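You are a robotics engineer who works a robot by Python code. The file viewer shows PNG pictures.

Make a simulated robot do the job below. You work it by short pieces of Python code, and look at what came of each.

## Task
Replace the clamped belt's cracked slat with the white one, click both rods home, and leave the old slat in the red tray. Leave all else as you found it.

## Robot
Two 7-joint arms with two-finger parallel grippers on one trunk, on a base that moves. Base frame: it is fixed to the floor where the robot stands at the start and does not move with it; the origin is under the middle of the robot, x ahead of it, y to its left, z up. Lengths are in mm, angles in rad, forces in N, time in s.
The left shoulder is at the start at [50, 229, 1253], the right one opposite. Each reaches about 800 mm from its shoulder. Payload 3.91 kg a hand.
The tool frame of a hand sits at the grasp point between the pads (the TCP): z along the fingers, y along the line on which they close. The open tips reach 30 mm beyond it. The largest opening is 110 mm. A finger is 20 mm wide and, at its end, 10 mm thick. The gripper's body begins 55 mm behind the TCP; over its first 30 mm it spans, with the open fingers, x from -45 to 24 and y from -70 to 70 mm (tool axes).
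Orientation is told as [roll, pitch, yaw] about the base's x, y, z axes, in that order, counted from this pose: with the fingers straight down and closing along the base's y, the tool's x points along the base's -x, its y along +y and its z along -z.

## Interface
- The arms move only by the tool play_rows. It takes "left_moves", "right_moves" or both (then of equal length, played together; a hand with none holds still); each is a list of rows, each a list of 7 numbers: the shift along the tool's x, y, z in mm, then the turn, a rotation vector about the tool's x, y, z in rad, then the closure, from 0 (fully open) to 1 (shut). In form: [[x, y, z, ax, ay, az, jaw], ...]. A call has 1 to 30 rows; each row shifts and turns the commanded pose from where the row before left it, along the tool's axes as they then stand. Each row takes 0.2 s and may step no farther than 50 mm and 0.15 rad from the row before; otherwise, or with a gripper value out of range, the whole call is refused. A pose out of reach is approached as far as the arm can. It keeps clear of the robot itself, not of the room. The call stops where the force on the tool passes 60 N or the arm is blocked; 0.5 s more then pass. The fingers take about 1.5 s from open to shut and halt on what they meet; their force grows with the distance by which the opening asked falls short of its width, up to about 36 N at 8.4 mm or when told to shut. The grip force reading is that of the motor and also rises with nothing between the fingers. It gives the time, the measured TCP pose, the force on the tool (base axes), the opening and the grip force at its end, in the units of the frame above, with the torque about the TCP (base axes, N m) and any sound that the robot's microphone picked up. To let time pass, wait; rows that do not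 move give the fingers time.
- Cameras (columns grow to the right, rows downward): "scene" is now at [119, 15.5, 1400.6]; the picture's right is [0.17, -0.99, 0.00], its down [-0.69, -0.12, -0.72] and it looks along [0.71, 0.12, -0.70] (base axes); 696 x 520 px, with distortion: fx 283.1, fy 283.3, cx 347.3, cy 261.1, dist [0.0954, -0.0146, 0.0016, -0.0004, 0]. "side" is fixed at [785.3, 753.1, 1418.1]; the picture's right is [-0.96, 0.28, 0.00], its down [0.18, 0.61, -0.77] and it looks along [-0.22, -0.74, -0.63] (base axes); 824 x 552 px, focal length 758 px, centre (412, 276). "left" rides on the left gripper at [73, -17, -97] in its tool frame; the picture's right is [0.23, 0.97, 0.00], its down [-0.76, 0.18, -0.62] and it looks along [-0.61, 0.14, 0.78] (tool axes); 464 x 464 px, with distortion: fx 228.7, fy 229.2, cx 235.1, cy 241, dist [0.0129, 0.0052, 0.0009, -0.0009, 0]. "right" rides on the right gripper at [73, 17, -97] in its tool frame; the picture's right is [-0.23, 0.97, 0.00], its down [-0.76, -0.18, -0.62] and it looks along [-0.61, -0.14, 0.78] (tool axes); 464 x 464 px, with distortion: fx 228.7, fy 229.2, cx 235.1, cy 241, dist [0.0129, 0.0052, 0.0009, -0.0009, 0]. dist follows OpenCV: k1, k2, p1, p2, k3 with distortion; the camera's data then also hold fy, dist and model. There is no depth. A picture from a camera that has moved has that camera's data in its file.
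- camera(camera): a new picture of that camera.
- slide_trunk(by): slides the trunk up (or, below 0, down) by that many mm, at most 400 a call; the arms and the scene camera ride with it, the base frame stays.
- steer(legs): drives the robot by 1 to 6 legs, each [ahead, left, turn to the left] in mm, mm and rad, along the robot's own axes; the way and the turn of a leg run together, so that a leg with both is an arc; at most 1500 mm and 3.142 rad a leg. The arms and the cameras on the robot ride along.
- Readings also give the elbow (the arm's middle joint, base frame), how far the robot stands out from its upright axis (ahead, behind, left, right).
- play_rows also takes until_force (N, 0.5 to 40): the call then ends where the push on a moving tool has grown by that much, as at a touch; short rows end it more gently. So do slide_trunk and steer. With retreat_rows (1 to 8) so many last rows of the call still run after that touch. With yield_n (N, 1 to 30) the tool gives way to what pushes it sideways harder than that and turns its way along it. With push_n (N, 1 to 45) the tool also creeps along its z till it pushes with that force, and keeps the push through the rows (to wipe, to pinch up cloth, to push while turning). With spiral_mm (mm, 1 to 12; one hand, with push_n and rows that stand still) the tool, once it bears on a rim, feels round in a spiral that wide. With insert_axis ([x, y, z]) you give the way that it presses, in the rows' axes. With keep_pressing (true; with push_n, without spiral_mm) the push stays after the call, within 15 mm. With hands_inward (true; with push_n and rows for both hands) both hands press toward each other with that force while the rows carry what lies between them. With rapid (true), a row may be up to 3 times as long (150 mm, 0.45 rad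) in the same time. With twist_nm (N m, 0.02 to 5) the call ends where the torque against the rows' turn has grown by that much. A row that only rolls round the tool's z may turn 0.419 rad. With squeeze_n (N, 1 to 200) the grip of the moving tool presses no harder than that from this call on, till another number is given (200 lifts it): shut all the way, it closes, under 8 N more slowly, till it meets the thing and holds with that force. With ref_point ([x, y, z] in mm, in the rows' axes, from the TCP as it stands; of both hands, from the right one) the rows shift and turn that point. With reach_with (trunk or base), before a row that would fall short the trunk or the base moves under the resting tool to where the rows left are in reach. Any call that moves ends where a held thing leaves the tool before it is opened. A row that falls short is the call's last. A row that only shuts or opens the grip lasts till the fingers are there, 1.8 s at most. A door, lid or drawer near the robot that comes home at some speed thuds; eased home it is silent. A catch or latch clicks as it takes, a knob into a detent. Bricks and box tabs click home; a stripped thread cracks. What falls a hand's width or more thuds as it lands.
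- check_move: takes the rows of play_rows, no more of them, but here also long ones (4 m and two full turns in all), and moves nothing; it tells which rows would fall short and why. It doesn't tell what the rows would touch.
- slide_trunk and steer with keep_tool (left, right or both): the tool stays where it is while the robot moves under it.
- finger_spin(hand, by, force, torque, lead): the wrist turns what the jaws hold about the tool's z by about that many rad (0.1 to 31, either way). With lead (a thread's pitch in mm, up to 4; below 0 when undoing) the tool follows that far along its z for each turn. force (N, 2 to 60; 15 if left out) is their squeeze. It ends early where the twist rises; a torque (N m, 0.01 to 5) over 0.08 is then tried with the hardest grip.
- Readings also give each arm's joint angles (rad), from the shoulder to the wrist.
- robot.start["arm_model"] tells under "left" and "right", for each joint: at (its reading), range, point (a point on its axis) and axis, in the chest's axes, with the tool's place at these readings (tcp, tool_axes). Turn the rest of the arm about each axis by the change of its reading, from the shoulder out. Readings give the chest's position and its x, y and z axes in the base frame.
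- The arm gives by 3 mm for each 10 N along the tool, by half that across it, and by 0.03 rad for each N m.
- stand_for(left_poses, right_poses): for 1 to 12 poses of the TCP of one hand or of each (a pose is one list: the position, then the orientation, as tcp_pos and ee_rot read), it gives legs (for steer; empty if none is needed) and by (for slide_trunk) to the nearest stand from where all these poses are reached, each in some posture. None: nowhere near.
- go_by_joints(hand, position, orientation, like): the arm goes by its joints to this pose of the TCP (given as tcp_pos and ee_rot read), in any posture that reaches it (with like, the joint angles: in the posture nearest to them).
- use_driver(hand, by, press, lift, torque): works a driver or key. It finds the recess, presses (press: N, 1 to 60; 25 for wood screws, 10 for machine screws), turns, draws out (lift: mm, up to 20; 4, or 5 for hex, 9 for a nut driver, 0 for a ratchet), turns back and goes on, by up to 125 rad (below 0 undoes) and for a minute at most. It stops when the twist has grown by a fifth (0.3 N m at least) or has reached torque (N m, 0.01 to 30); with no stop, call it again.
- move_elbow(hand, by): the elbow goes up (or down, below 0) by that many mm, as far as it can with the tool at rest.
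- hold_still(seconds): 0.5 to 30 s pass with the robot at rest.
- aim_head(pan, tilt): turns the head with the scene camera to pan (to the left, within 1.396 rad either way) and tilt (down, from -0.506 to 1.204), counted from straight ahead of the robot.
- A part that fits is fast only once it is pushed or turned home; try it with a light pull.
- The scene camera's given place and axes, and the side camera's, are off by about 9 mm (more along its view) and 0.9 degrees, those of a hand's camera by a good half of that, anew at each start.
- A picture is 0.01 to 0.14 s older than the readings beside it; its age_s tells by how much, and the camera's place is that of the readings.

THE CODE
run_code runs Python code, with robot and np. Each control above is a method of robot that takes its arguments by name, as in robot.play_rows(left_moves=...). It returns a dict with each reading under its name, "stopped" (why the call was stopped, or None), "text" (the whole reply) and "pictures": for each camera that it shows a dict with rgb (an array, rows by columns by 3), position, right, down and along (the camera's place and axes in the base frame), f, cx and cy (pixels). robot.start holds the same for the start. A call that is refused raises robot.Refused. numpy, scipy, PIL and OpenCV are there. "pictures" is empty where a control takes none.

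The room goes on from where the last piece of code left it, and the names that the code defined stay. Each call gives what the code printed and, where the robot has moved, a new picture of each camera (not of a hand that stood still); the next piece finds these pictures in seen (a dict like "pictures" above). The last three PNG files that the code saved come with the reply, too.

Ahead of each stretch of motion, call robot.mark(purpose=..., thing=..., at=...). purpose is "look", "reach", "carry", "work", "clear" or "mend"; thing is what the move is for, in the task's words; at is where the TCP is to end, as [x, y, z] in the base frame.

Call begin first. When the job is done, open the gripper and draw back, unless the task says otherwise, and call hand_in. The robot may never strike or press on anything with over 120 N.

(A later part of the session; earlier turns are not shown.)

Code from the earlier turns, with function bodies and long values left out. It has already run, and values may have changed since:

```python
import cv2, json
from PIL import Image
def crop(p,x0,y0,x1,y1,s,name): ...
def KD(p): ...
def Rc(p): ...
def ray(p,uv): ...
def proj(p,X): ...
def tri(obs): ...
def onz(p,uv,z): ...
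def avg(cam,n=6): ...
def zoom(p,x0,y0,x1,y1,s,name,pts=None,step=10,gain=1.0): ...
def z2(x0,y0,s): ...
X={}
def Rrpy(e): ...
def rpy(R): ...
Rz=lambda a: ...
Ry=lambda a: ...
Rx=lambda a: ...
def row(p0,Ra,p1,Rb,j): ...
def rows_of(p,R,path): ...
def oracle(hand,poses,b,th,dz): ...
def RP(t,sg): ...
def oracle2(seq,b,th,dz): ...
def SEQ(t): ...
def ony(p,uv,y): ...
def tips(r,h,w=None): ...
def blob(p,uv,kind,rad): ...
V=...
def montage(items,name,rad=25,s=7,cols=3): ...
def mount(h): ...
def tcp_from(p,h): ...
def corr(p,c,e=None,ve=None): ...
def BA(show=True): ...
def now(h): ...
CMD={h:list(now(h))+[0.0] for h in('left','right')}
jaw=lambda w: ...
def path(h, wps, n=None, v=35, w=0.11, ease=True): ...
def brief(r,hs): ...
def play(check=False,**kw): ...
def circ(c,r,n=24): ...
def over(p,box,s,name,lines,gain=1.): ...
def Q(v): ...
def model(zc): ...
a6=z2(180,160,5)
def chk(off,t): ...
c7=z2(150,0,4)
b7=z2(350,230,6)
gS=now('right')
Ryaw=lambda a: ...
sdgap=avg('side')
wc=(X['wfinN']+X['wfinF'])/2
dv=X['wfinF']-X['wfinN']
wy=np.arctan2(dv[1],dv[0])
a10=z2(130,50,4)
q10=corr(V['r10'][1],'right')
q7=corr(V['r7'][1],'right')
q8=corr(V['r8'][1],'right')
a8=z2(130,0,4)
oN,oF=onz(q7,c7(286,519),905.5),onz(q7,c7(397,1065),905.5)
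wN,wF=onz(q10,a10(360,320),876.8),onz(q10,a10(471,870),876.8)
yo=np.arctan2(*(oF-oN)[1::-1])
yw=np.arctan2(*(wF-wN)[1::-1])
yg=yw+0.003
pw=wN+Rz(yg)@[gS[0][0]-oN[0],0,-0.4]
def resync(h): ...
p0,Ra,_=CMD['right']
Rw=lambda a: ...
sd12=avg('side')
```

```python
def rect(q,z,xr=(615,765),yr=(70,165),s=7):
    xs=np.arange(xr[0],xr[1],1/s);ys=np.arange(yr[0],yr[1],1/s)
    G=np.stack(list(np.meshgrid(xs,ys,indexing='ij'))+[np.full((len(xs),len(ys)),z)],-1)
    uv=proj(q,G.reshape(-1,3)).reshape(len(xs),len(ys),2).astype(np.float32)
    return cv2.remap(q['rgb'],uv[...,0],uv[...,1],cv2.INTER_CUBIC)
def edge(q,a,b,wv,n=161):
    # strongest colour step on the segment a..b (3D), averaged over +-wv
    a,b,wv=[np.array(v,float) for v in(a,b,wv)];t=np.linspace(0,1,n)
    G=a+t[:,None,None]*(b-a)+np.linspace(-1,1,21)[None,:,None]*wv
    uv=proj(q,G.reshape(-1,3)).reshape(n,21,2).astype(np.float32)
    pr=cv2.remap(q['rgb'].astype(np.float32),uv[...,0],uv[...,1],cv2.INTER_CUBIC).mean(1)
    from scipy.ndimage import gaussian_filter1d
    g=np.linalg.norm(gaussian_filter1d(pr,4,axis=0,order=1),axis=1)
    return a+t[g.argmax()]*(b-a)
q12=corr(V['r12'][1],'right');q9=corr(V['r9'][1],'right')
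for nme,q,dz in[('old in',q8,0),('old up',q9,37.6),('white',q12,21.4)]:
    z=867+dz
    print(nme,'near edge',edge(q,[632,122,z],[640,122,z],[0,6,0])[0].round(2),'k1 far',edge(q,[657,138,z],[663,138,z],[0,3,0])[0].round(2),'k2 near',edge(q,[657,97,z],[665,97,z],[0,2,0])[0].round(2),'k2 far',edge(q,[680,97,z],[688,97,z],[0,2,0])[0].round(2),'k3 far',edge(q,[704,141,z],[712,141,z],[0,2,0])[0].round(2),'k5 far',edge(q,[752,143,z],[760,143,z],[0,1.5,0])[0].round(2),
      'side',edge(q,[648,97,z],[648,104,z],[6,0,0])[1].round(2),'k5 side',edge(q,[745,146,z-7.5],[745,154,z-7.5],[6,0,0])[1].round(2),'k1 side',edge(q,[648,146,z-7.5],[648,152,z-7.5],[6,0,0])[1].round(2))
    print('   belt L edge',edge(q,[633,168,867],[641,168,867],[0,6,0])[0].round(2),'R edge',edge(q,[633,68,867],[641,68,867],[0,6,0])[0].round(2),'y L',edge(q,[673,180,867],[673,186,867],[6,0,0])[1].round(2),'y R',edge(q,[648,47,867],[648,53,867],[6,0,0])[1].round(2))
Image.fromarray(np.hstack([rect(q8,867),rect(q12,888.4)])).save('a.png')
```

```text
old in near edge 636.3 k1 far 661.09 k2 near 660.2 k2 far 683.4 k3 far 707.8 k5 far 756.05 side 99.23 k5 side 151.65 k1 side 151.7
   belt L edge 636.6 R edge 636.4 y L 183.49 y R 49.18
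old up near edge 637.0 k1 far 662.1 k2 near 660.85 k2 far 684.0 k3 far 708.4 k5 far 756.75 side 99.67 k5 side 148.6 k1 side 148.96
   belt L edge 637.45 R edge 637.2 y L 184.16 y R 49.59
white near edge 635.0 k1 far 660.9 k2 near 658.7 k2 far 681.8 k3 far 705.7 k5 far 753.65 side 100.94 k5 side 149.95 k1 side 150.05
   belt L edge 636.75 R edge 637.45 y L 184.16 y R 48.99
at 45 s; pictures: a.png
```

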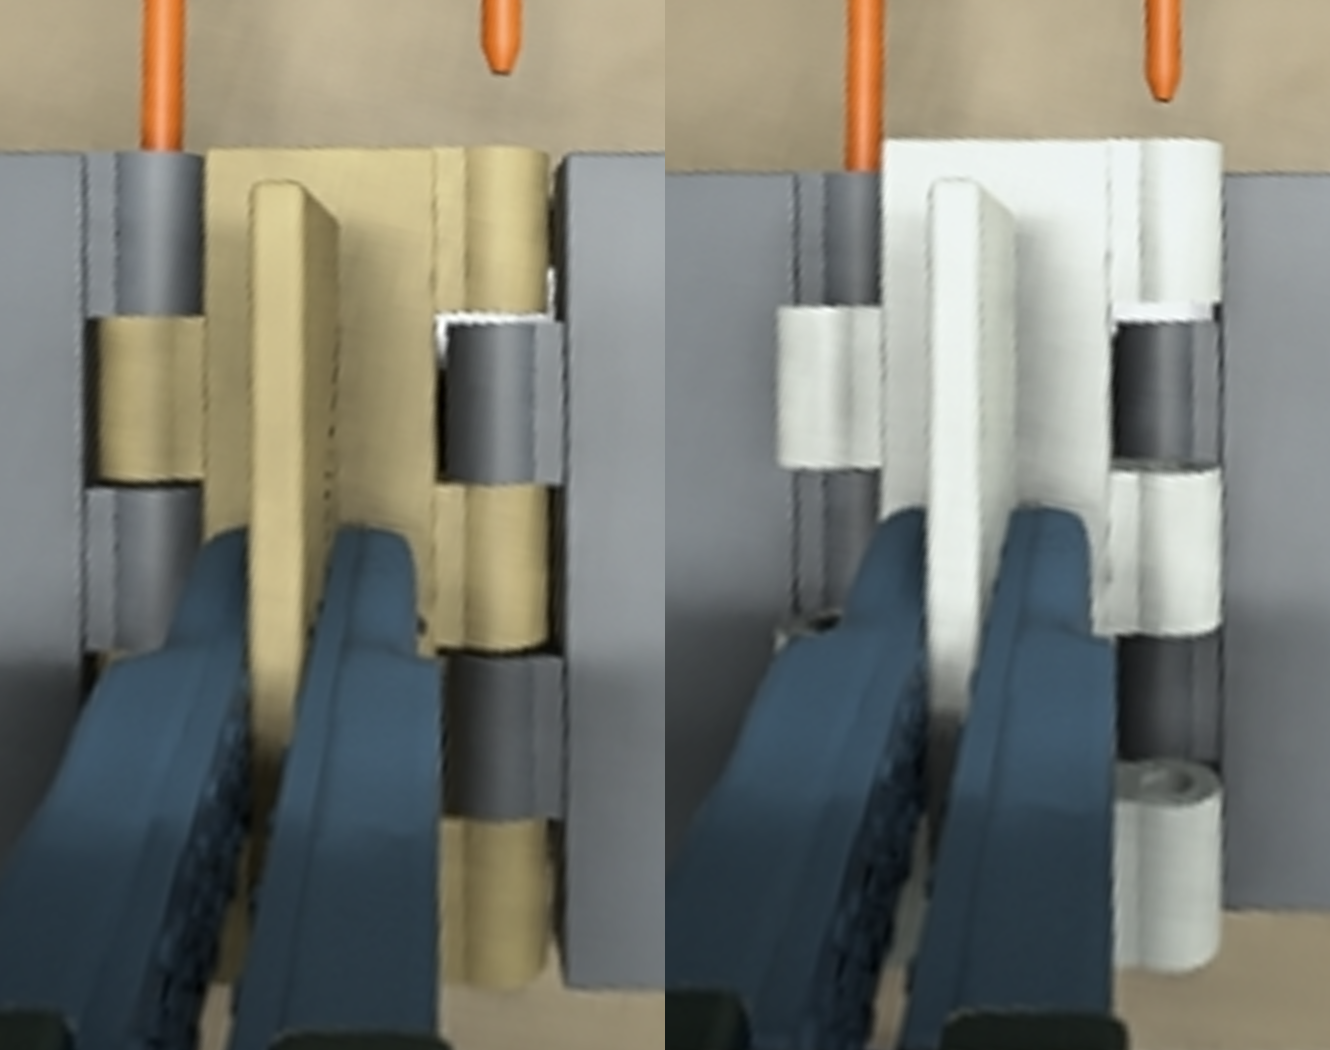

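```python
resync('right');p0,Ra,_=CMD['right']
Rb=Rrpy([-0.001,0.2975,-0.002])
robot.mark(purpose='carry',thing='white slat',at=[705.6,116.2,905])
pp=[(p0+[1.6,-.8,-1.5],Rb,1.),(p0+[2.2,-1.1,-3.5],Rb,1.)]
r=play(right=pp)
q,_=now('right');e=np.array([705.6,116.2,0])-q;e[2]=0;print(e)
e=np.clip(e,-1,1)*0.7;p1=CMD['right'][0]+e
r=play(right=[(p1+[0,0,-d],Rb,1.) for d in (1.5,3,5,8,11,14,16,18,19.5,21)],until_force=4)
V['r13']=('right',avg('right'));sd13=avg('side')
Image.fromarray(np.hstack([rect(q8,867),rect(corr(V['r13'][1],'right'),867)])).save('a.png');zoom(sd13,265,230,415,340,7,'b.png')
```

```text
t 45.2 stopped: None
  right [707.1, 116.1, 921.8] [-0.003, 0.298, 0.002] F [-0.6, -1.0, -1.1] T [-0.01, 0.02, 0.01] w 5.4 g 35.5
  > right joints allow a turn about the tool's z of: [2.094, -4.014]
   right cam-pose [705.01 115.76 921.71] [ -4.  298.    0.8] off cmd [-0.58 -0.48 -1.03] [-2.9  0.5  3.7]
[0.59 0.44 0.  ]
t 47.5 stopped: stopped in row 9 (right hand): the force on the tool changed by as much as was asked; the commanded pose now lies on the row's line, as far along as the tool got
  right [706.3, 116.5, 906.8] [-0.003, 0.298, 0.002] F [-0.7, -1.0, 0.2] T [0.02, 0.02, -0.02] w 5.4 g 35.5
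  > right joints allow a turn about the tool's z of: [2.094, -4.014]
  > stopped in row 9 (right hand): the force on the tool changed by as much as was asked; the commanded pose now lies on the row's line, as far along as the tool got
   right cam-pose [706.09 116.54 906.88] [ -2.3 297.8  -1.3] off cmd [ 0.09 -0.01  5.15] [-1.2  0.3  1.1]
at 48 s; pictures: scene, right, side, a.png, b.png
```

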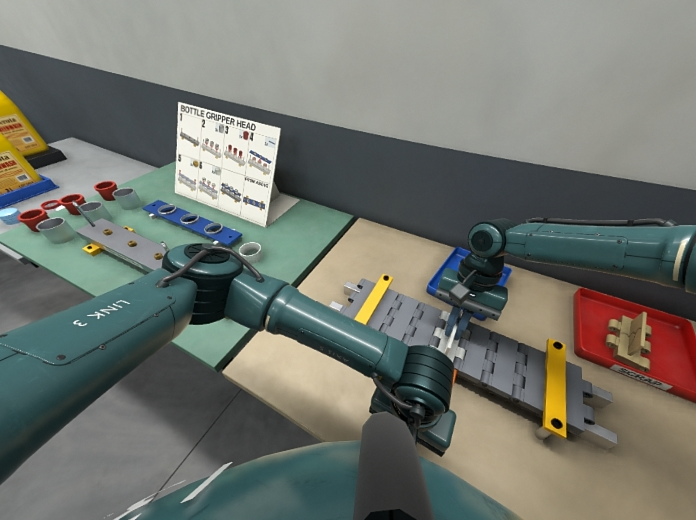

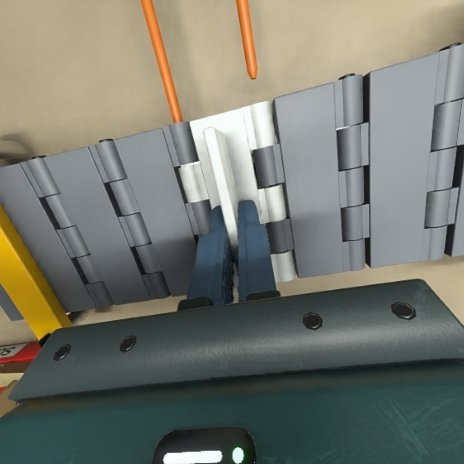

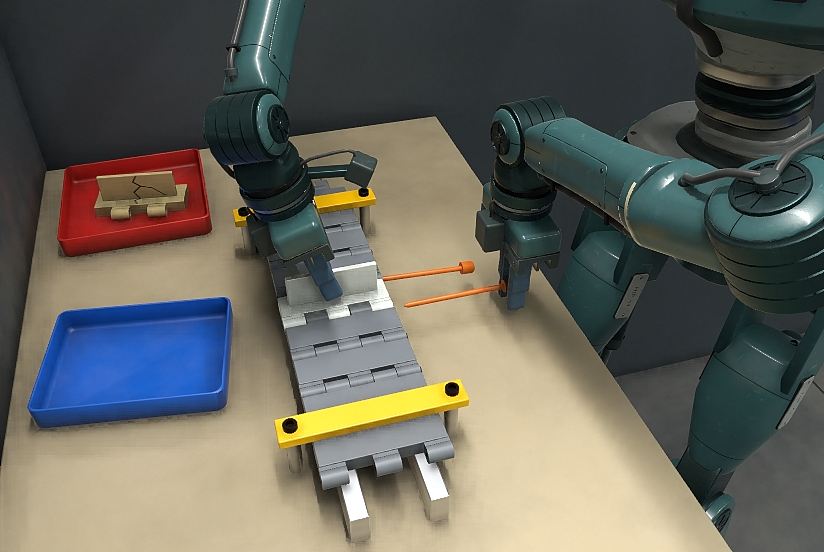

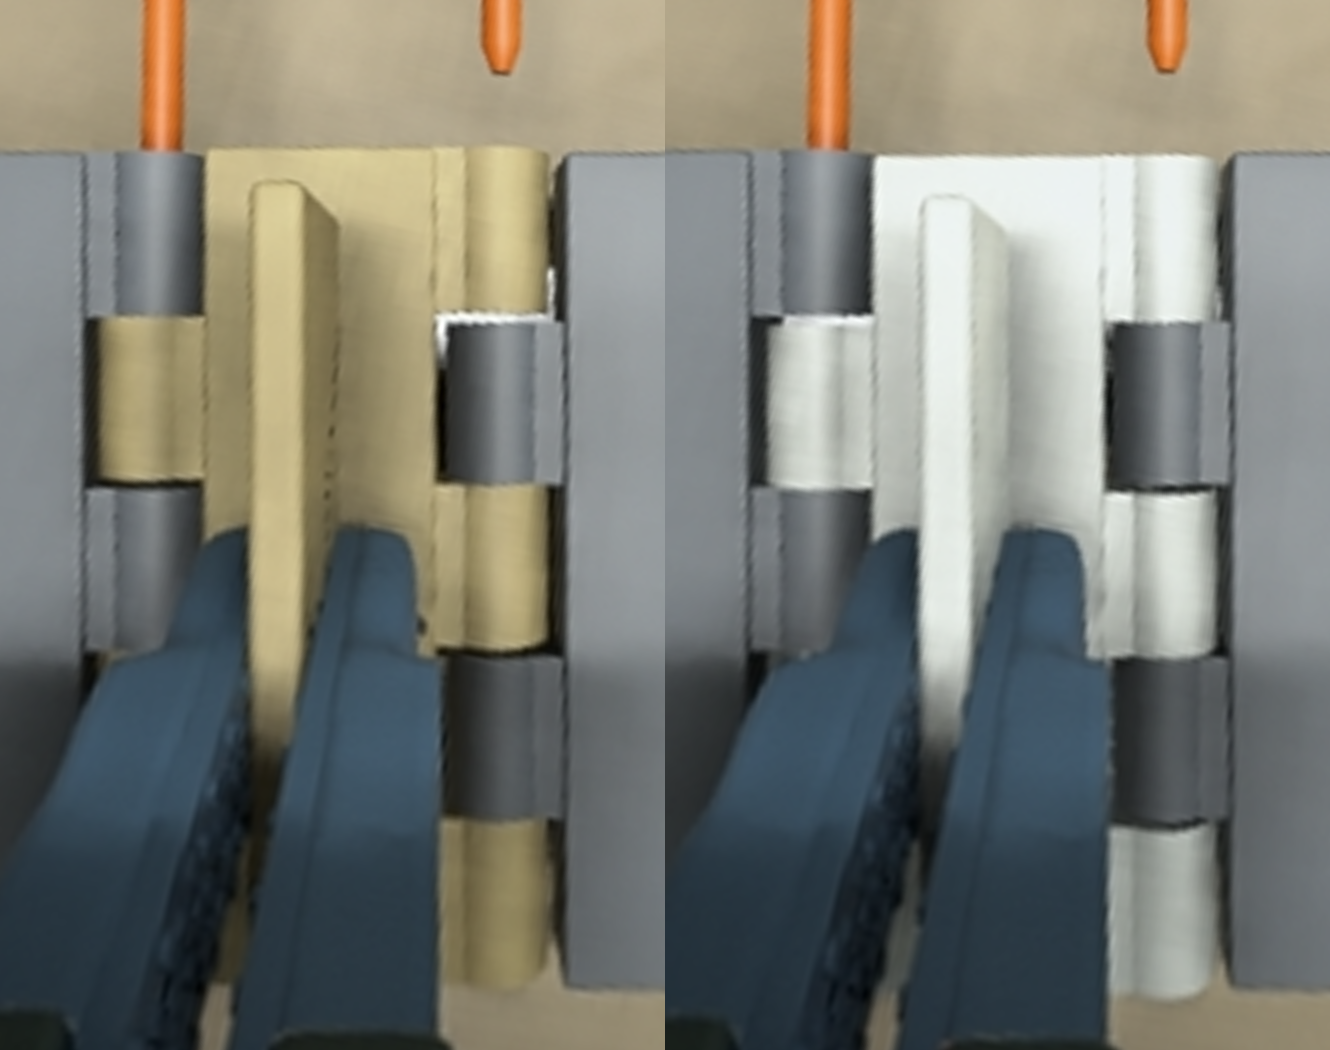

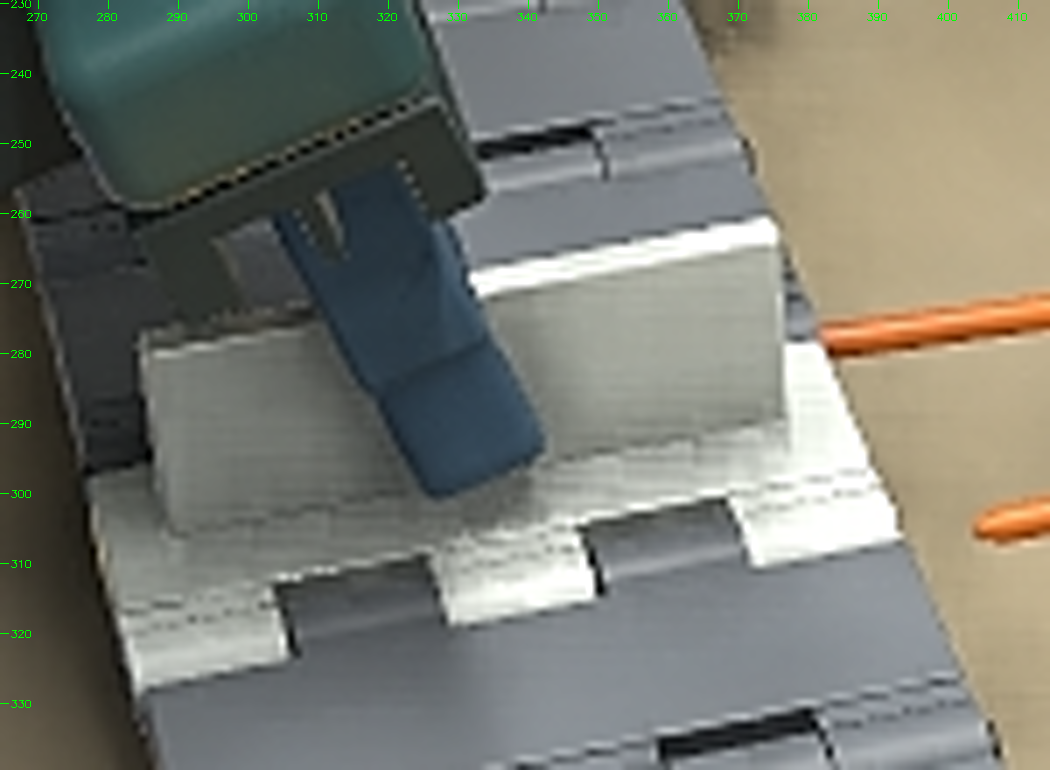

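```python
def onx(p,uv,x):
    o,d=ray(p,uv);return o+d*(x-o[0])/d[0]
print('bore R',onx(corr(V['l3'][1],'left'),z2(120,150,5)(72,401),636.9))
def rodc(q,x,y0,z0,axis):
    t=np.linspace(-7,7,141);G=np.array([x,y0,z0])+t[:,None,None]*np.array(axis,float)+np.linspace(-3,3,13)[None,:,None]*np.array([1.,0,0])
    uv=proj(q,G.reshape(-1,3)).reshape(len(t),13,2).astype(np.float32)
    pr=cv2.remap(q['rgb'].astype(np.float32),uv[...,0],uv[...,1],cv2.INTER_LINEAR).mean(1)
    v=(pr[:,0]-pr[:,1])/(pr[:,0]+10);m=np.nonzero(v>(v.min()+v.max())/2)[0]
    c=(t[m[0]]+t[m[-1]])/2
    return proj(q,np.array([x,y0,z0])+c*np.array(axis,float))[0]
def rodat(qr,qs,x,y0,z0): return tri([(qr,rodc(qr,x,y0,z0,[0,1,0])),(qs,rodc(qs,x,y0,z0,[0,-.67,.74]))])[0]
q13=corr(V['r13'][1],'right');s13=corr(sd13,'side')
for x in (596,605,614): print('L',rodat(q13,s13,x,142,859))
for x in (596,614,630): print('R',rodat(q13,s13,x,91,858))
resync('left');p0,Ra,_=CMD['left'];print(p0,rpy(Ra)*1000)
robot.mark(purpose='work',thing='left rod',at=[502,142,868.5])
r=play(left=[(p0+[3,0,1.2],Ra,1.),(p0+[7,-.1,2.0],Ra,1.),(p0+[9.5,-.1,2.0],Ra,1.)])
qr=corr(avg('right'),'right');qs=corr(avg('side'),'side')
for x in (596,610,623): print('L',rodat(qr,qs,x,142,860))
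Image.fromarray(rect(qr,860,xr=(600,680),s=10)).save('a.png');over(qs,(350,260,450,330),10,'b.png',[np.array([[637,141.9,861],[500,141.9,861]])])
```

```text
bore R [636.9   91.97 860.82]
L [596.07 142.09 859.21]
L [605.03 141.99 859.13]
L [614.03 142.05 859.11]
R [596.02  91.44 857.93]
R [614.28  91.46 859.17]
R [630.41  91.51 860.39]
[492.95 142.1  866.46] [-0.19 -3.59 -2.32]
t 48.4 stopped: None
  left [502.4, 141.4, 868.6] [0.0, -0.003, -0.002] F [-0.2, 0.6, -0.6] T [0.0, 0.0, 0.0] w 13.8 g 36.3
  > left joints allow a turn about the tool's z of: [1.396, -5.236]
   left cam-pose [501.52 141.04 869.07] [-0.5 -5.3 -2.6] off cmd [-0.93 -0.96  0.62] [-0.4 -1.7 -0.3]
L [596.31 141.59 861.24]
L [610.26 141.55 861.3 ]
L [623.17 141.46 861.11]
at 48 s; pictures: scene, left, side, a.png, b.png
```

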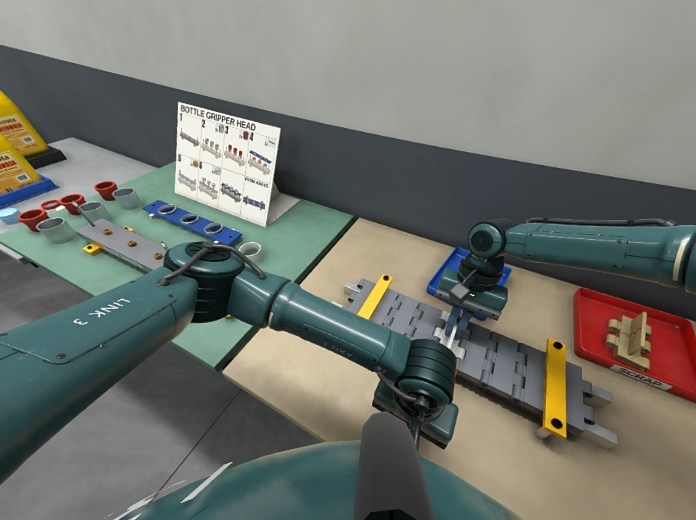

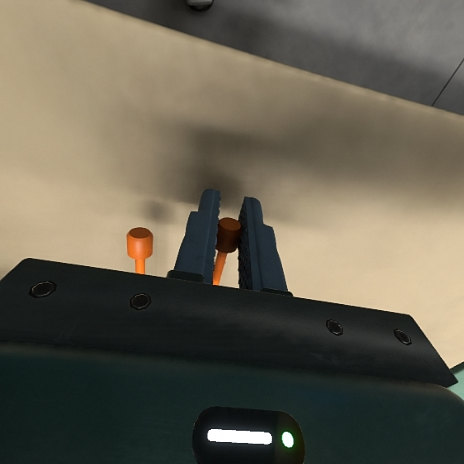

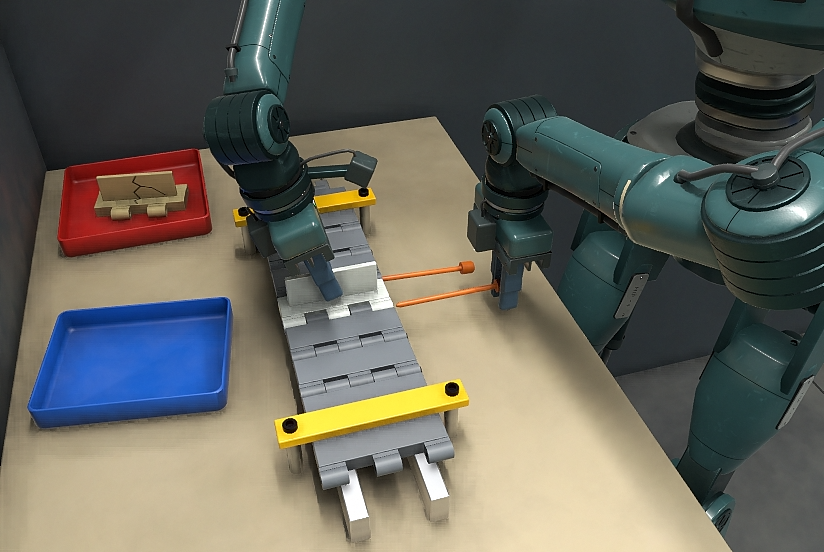

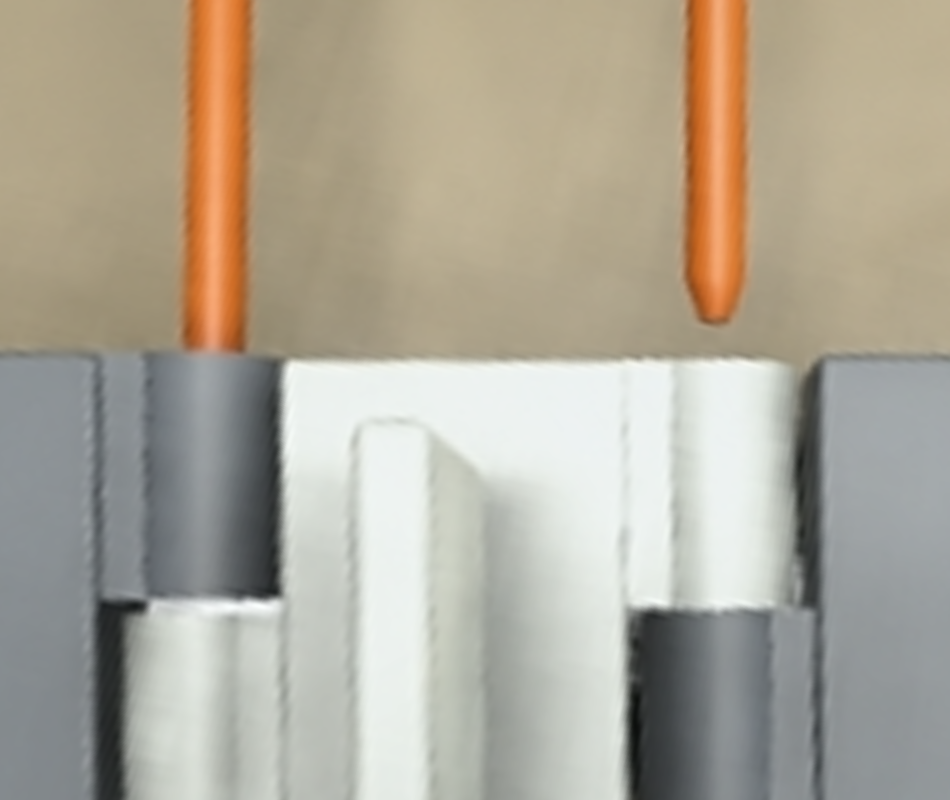

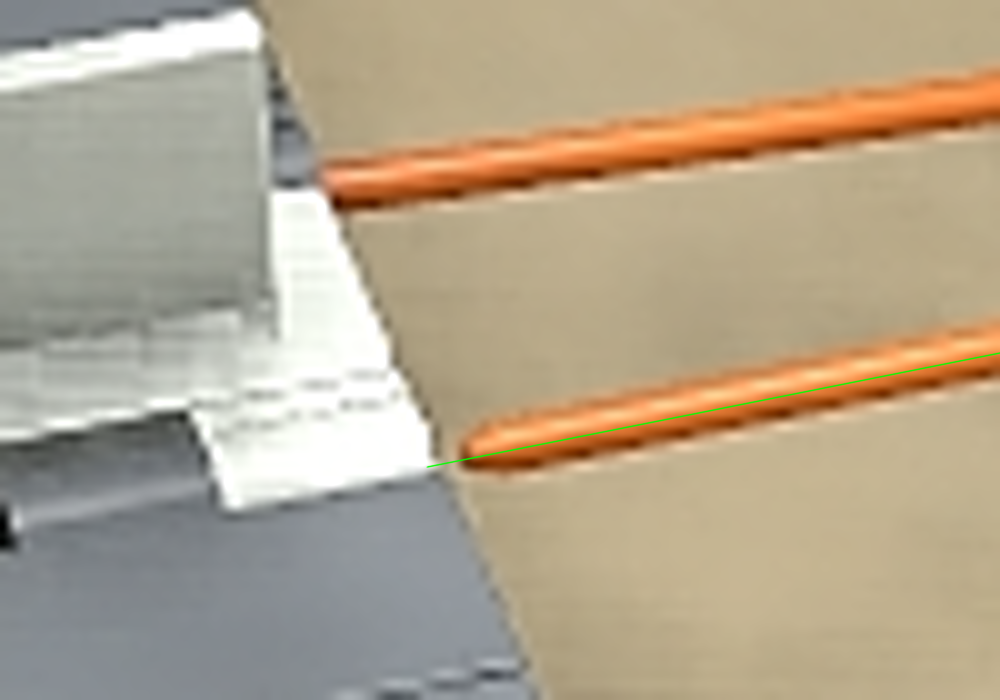

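```python
p0,Ra,_=CMD['left']
robot.mark(purpose='work',thing='left rod',at=[565,142,868.5])
r=play(left=[(p0+[d,.6,0],Ra,1.) for d in (2,5,9,14,19,24,29,34,39,44,49,54,59,63)],until_force=7)
qr=corr(avg('right'),'right');qs=corr(avg('side'),'side')
for x in (596,610,628): print('L',rodat(qr,qs,x,142,860))
print(r['right_ft_force'])
```

```text
t 51.6 stopped: None
  left [566.2, 142.0, 868.6] [0.0, -0.003, -0.002] F [-0.6, -0.4, 0.0] T [0.0, 0.05, -0.01] w 13.8 g 35.7
  > left joints allow a turn about the tool's z of: [1.047, -5.411]
   left cam-pose [565.44 141.63 868.8 ] [ 0.3 -2.7 -1.1] off cmd [-0.01 -0.96  0.34] [0.5 0.9 1.2]
L [596.34 141.99 861.22]
L [610.29 141.85 861.31]
L [628.16 141.71 861.08]
[-0.4, 0.3, -0.4]
at 52 s; pictures: scene, left, side
```

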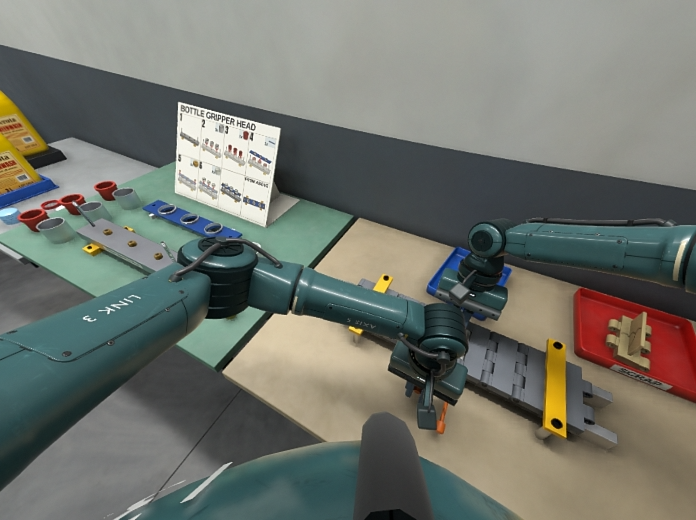

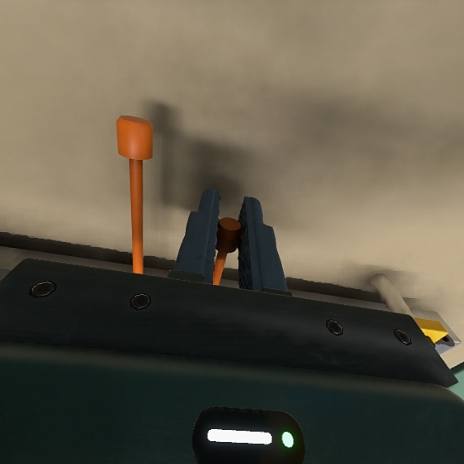

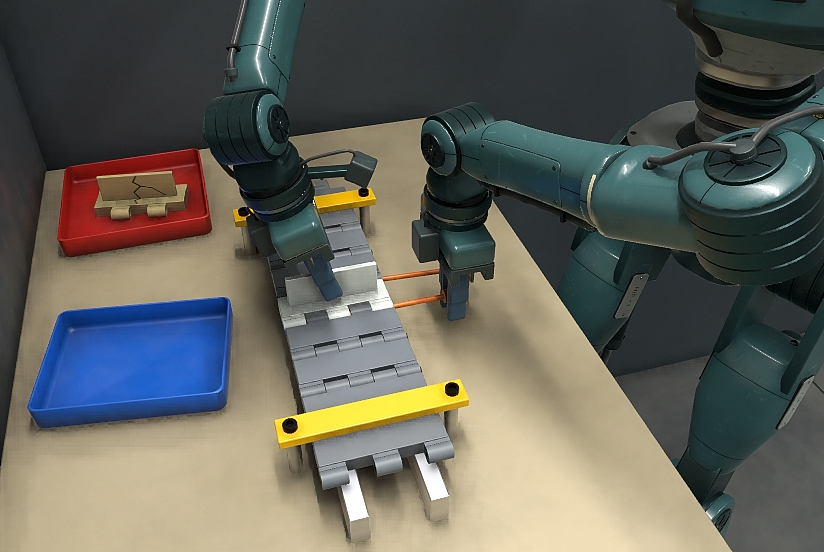

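```python
resync('right');p0,Ra,_=CMD['right']
robot.mark(purpose='clear',thing='white slat',at=[735,-35,990])
CMD['right'][2]=jaw(30)
r=play(right=[(p0,Ra,jaw(30))]+path('right',[(p0+[8,0,48],Ra,jaw(30)),([728,70,982],Ra,jaw(45)),([735,-35,990],Ra,jaw(70))],v=30))
p0,Ra,_=CMD['left']
robot.mark(purpose='work',thing='left rod',at=[625,142,868.5])
r=play(left=[(p0+[d,.2,-.2],Ra,1.) for d in (5,10,15,20,25,30,35,40,45,49)],until_force=8)
```

```text
t 54.9 stopped: None
  right [734.4, -36.3, 990.4] [0.004, 0.296, 0.0] F [0.5, 1.0, -0.3] T [0.02, 0.0, 0.02] w 71.0 g 0.0
  > right joints allow a turn about the tool's z of: [2.269, -3.84]
   right cam-pose [735.87 -36.2  989.8 ] [  3.8 295.   -2. ] off cmd [ 0.87 -1.2  -0.2 ] [ 5.4 -2.8 -1.8]
t 57.4 stopped: None
  left [615.7, 142.9, 867.1] [0.0, -0.003, -0.004] F [-0.8, -1.4, -0.1] T [-0.03, 0.02, -0.1] w 13.8 g 36.4
  > left joints allow a turn about the tool's z of: [0.873, -5.411]
   left cam-pose [613.65 143.27 868.58] [ 1.  -2.2 -4.2] off cmd [-0.8   0.48  0.32] [ 1.2  1.4 -1.9]
at 57 s; pictures: scene, right, left, side
```

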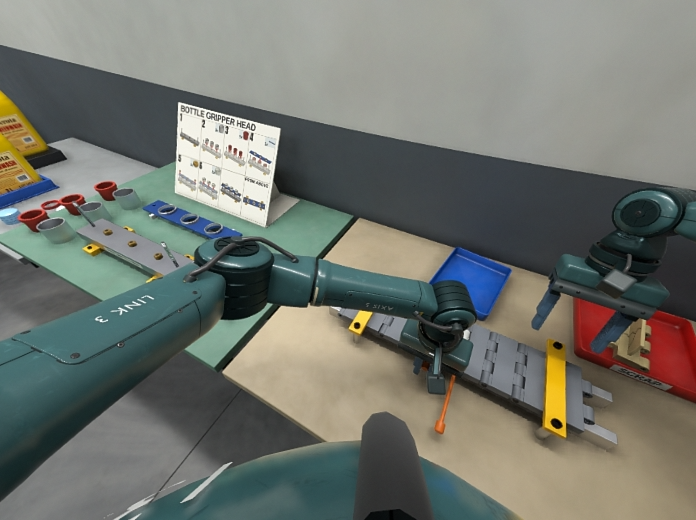

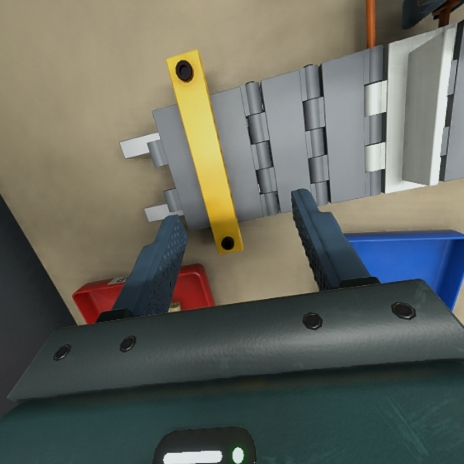

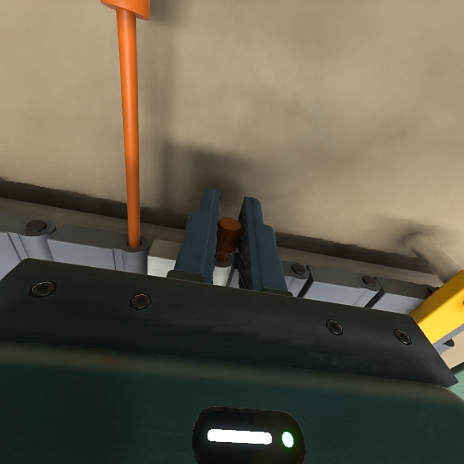

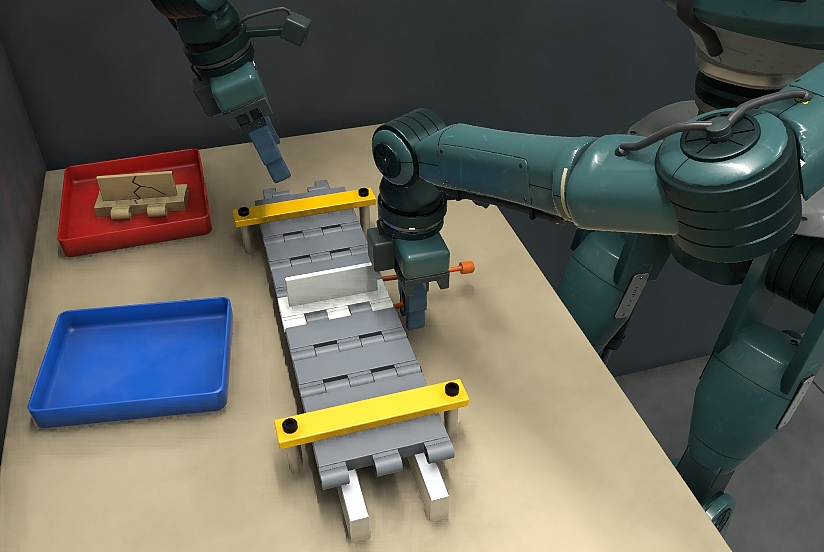

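```python
p0,Ra,_=CMD['left']
robot.mark(purpose='work',thing='left rod',at=[625,142,868.5])
r=play(left=[(p0+[d,-.7,0],Ra,1.) for d in (3,6,8,10,11.5,13,14,15,16)],until_force=28)
l5=avg('left');s5=avg('side')
over(corr(l5,'left'),(120,150,340,290),5,'a.png',[]);zoom(s5,350,250,450,340,8,'b.png')
```

```text
t 59.7 stopped: None
  left [624.8, 142.7, 869.0] [0.001, 0.001, -0.003] F [-17.8, 4.0, -0.6] T [0.05, -0.03, 0.1] w 13.8 g 36.2
  > left joints allow a turn about the tool's z of: [0.873, -5.585]
  > heard: snap
   left cam-pose [623.66 141.53 868.4 ] [ 2.3  4.7 -2.5] off cmd [-6.8  -0.57  0.14] [ 2.5  8.2 -0.2]
at 60 s; pictures: scene, left, side, a.png, b.png
```

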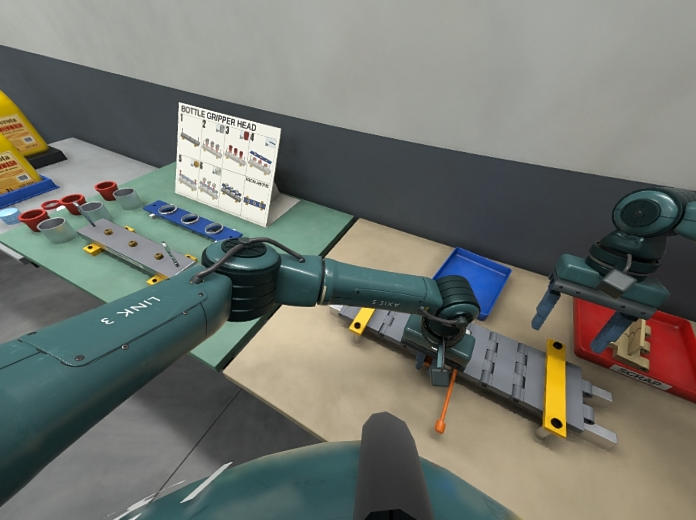

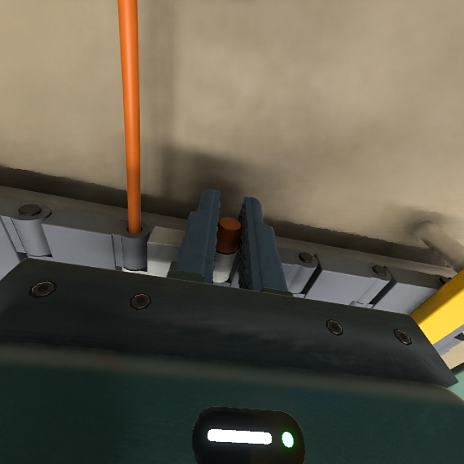

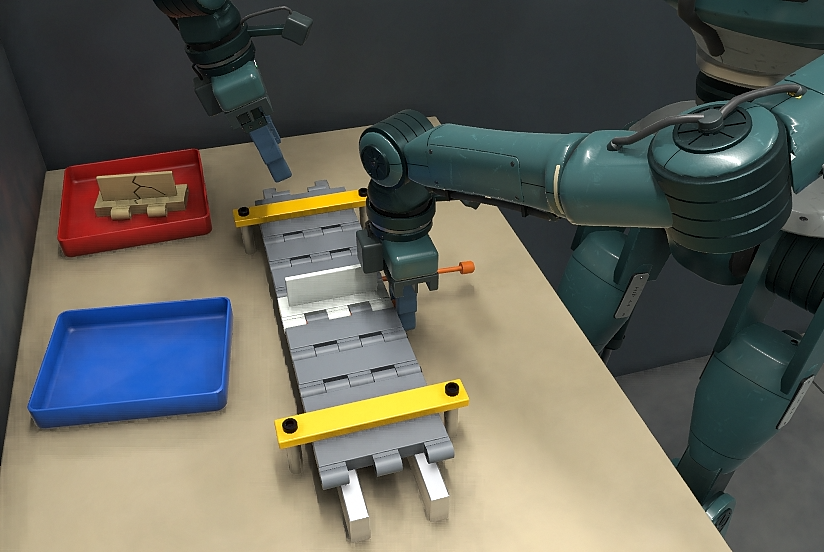

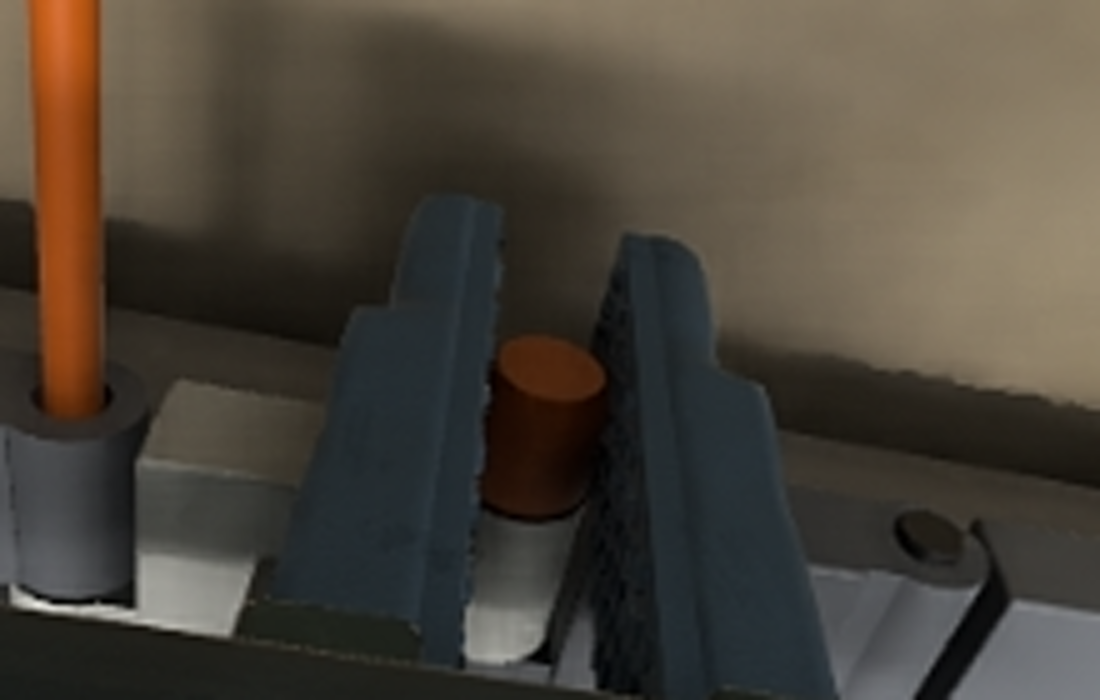

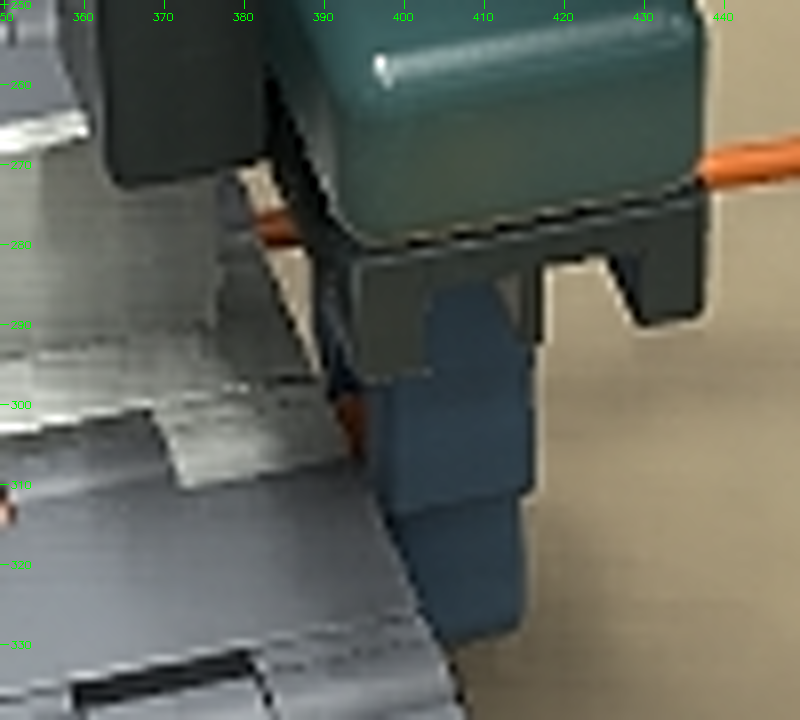

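```python
p0,Ra,_=CMD['left'];print(p0)
robot.mark(purpose='work',thing='left rod',at=[623,142,868.5])
r=play(left=[(np.array([x,p0[1]+.2,p0[2]]),Ra,1.) for x in (627,624.5,623,623,623)])
```

```text
[630.45 142.1  868.26]
t 60.7 stopped: None
  left [624.8, 142.8, 869.0] [0.001, -0.001, -0.004] F [3.7, -0.3, 0.0] T [0.02, 0.15, 0.01] w 13.8 g 36.3
  > left_mean force: [2.01, 0.01, -0.02]
  > right_mean force: [0.01, -0.38, 0.01]
  > left joints allow a turn about the tool's z of: [0.873, -5.585]
   left cam-pose [624.02 143.21 868.92] [ 1.5 -1.3 -1.6] off cmd [1.02 0.91 0.66] [1.7 2.3 0.7]
at 61 s; pictures: scene, side
```

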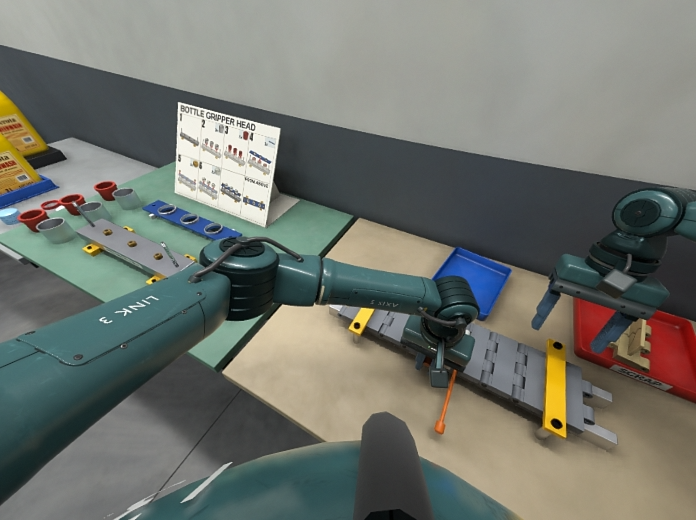

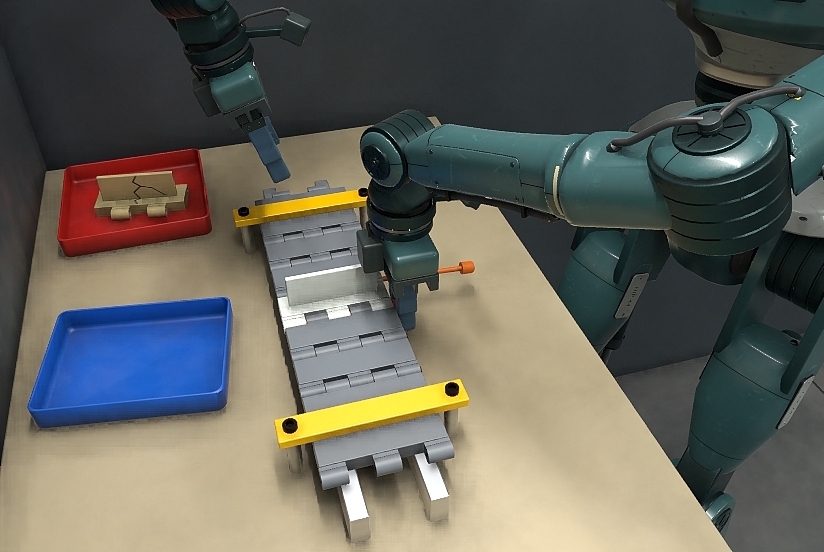

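```python
qs=corr(sdgap,'side');hs=blob(sdgap,(467,267),'or',8) 
hc,e=tri([(qs,b7(703,224)),(corr(V['l4'][1],'left'),z2(120,150,5)(91,531)),(corr(V['r5'][1],'right'),a6(292,388))]);print(hc,e)
sl=0.0715;Rs=Rrpy([0,-sl,-.002])
pgR=hc+Ry(-sl)@np.array([-4.0,0,12]);print(pgR)
p0,Ra,_=CMD['left']
robot.mark(purpose='clear',thing='left rod',at=[623,142,868.5])
r=play(left=[(p0,Ra,jaw(32))])
robot.mark(purpose='reach',thing='right rod',at=[float(pgR[0]),float(pgR[1]),900])
r=play(left=path('left',[([612,142,900],Ra,jaw(32)),([570,120,918],Rrpy([0,-.04,-.002]),jaw(32)),([pgR[0],pgR[1],903],Rs,jaw(32))],v=22))
l6=corr(avg('left'),'left')
zoom(l6,120,130,380,300,4,'a.png',pts=proj(l6,[hc,X['headL']]))
```

```text
[531.25  90.68 853.45] [0.49 0.44 0.92]
[526.4   90.68 865.13]
t 61.5 stopped: None
  left [624.3, 141.8, 868.0] [-0.001, -0.003, -0.004] F [-0.1, 0.2, -0.6] T [0.02, 0.01, -0.01] w 31.6 g 0.1
  > left_mean force: [0.97, 0.22, -0.92]
  > right_mean force: [-0.14, -0.12, -0.43]
  > left joints allow a turn about the tool's z of: [0.873, -5.585]
   left cam-pose [623.01 140.98 869.8 ] [-0.4 -0.1 -2.3] off cmd [ 0.01 -1.32  1.54] [-0.2  3.5  0. ]
t 63.9 stopped: None
  left [526.6, 89.7, 905.1] [0.004, -0.068, -0.002] F [0.0, 0.0, 0.2] T [-0.02, -0.01, -0.01] w 31.6 g 0.0
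  > left joints allow a turn about the tool's z of: [1.396, -4.189]
   left cam-pose [526.    90.13 905.08] [  1.7 -69.2  -0.2] off cmd [-0.41 -0.54  2.08] [1.7 2.3 1.9]
at 64 s; pictures: scene, left, side, a.png
```

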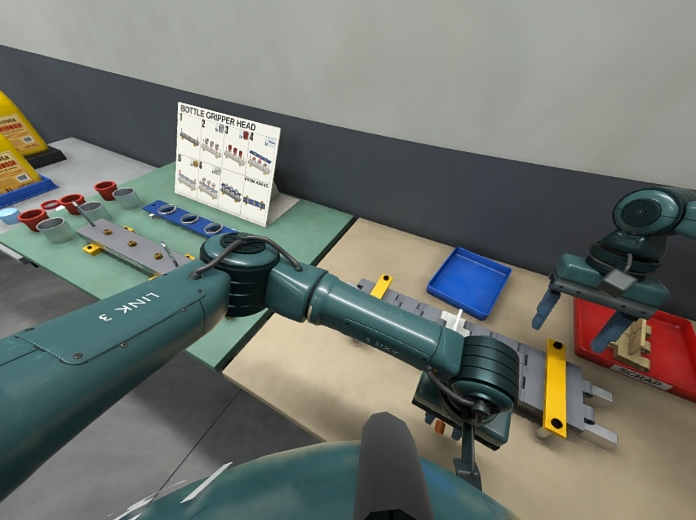

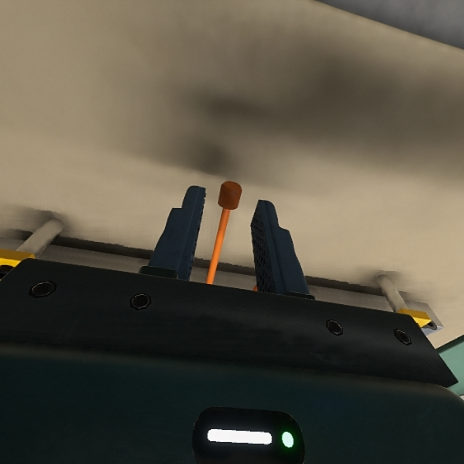

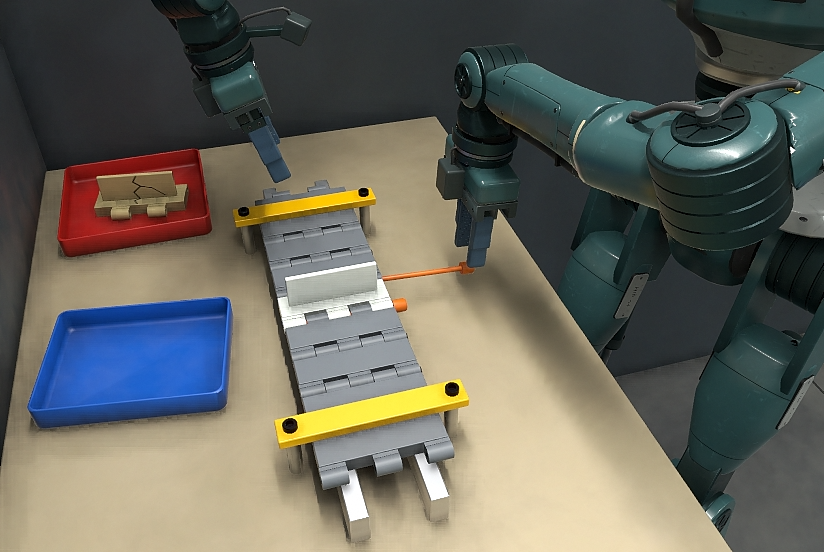

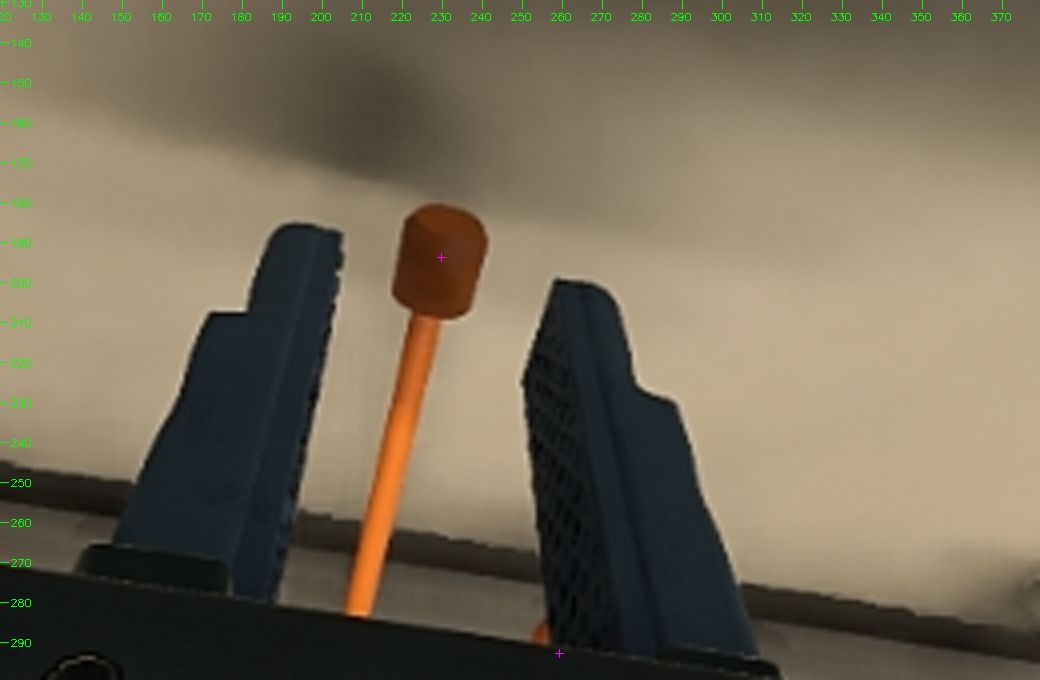

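```python
robot.mark(purpose='reach',thing='right rod',at=[527,91.3,865])
pg=np.array([527.1,91.4,864.0])
r=play(left=path('left',[(pg,Rs,jaw(28))],v=20)+[(pg,Rs,1.0)])
g2=now('left');l7=corr(avg('left'),'left')
piv=np.array([637,91.5,860.9])
tgt=piv+Ry(sl)@(g2[0]-piv)+[0.5,0,0.4];tgt[1]=91.5;print(tgt)
d=tgt-g2[0]
robot.mark(purpose='work',thing='right rod',at=[float(v) for v in tgt])
r=play(left=[(pg+d*f,Ry(sl*f)@Rs,1.) for f in (.25,.65,1.)])
qs=corr(avg('side'),'side');l8=corr(avg('left'),'left')
over(qs,(350,220,510,330),7,'b.png',[np.array([[637,91.5,861.3],[530,91.5,861.3]])])
over(l8,(120,150,340,290),5,'a.png',[np.array([[637,91.5,861.3],[530,91.5,861.3]])])
```

```text
t 65.8 stopped: None
  left [528.2, 90.3, 864.4] [-0.002, -0.071, 0.0] F [0.0, -0.4, 1.1] T [0.03, -0.05, 0.0] w 13.6 g 36.1
  > left joints allow a turn about the tool's z of: [1.396, -3.84]
   left cam-pose [526.63  91.7  865.15] [ -1.6 -70.8   0.9] off cmd [-0.47  0.3   1.15] [-1.6  0.7  2.8]
[527.71  91.5  873.43]
t 66.9 stopped: None
  left [529.7, 91.4, 873.1] [0.0, 0.003, 0.002] F [0.0, -0.7, -0.7] T [0.0, 0.08, -0.01] w 13.6 g 36.2
  > left joints allow a turn about the tool's z of: [1.222, -4.363]
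   left cam-pose [528.75  90.95 873.96] [-0.3  3.2 -0.1] off cmd [ 0.57 -0.25  1.69] [-0.1  3.2  1.9]
at 67 s; pictures: scene, left, side, b.png, a.png
```

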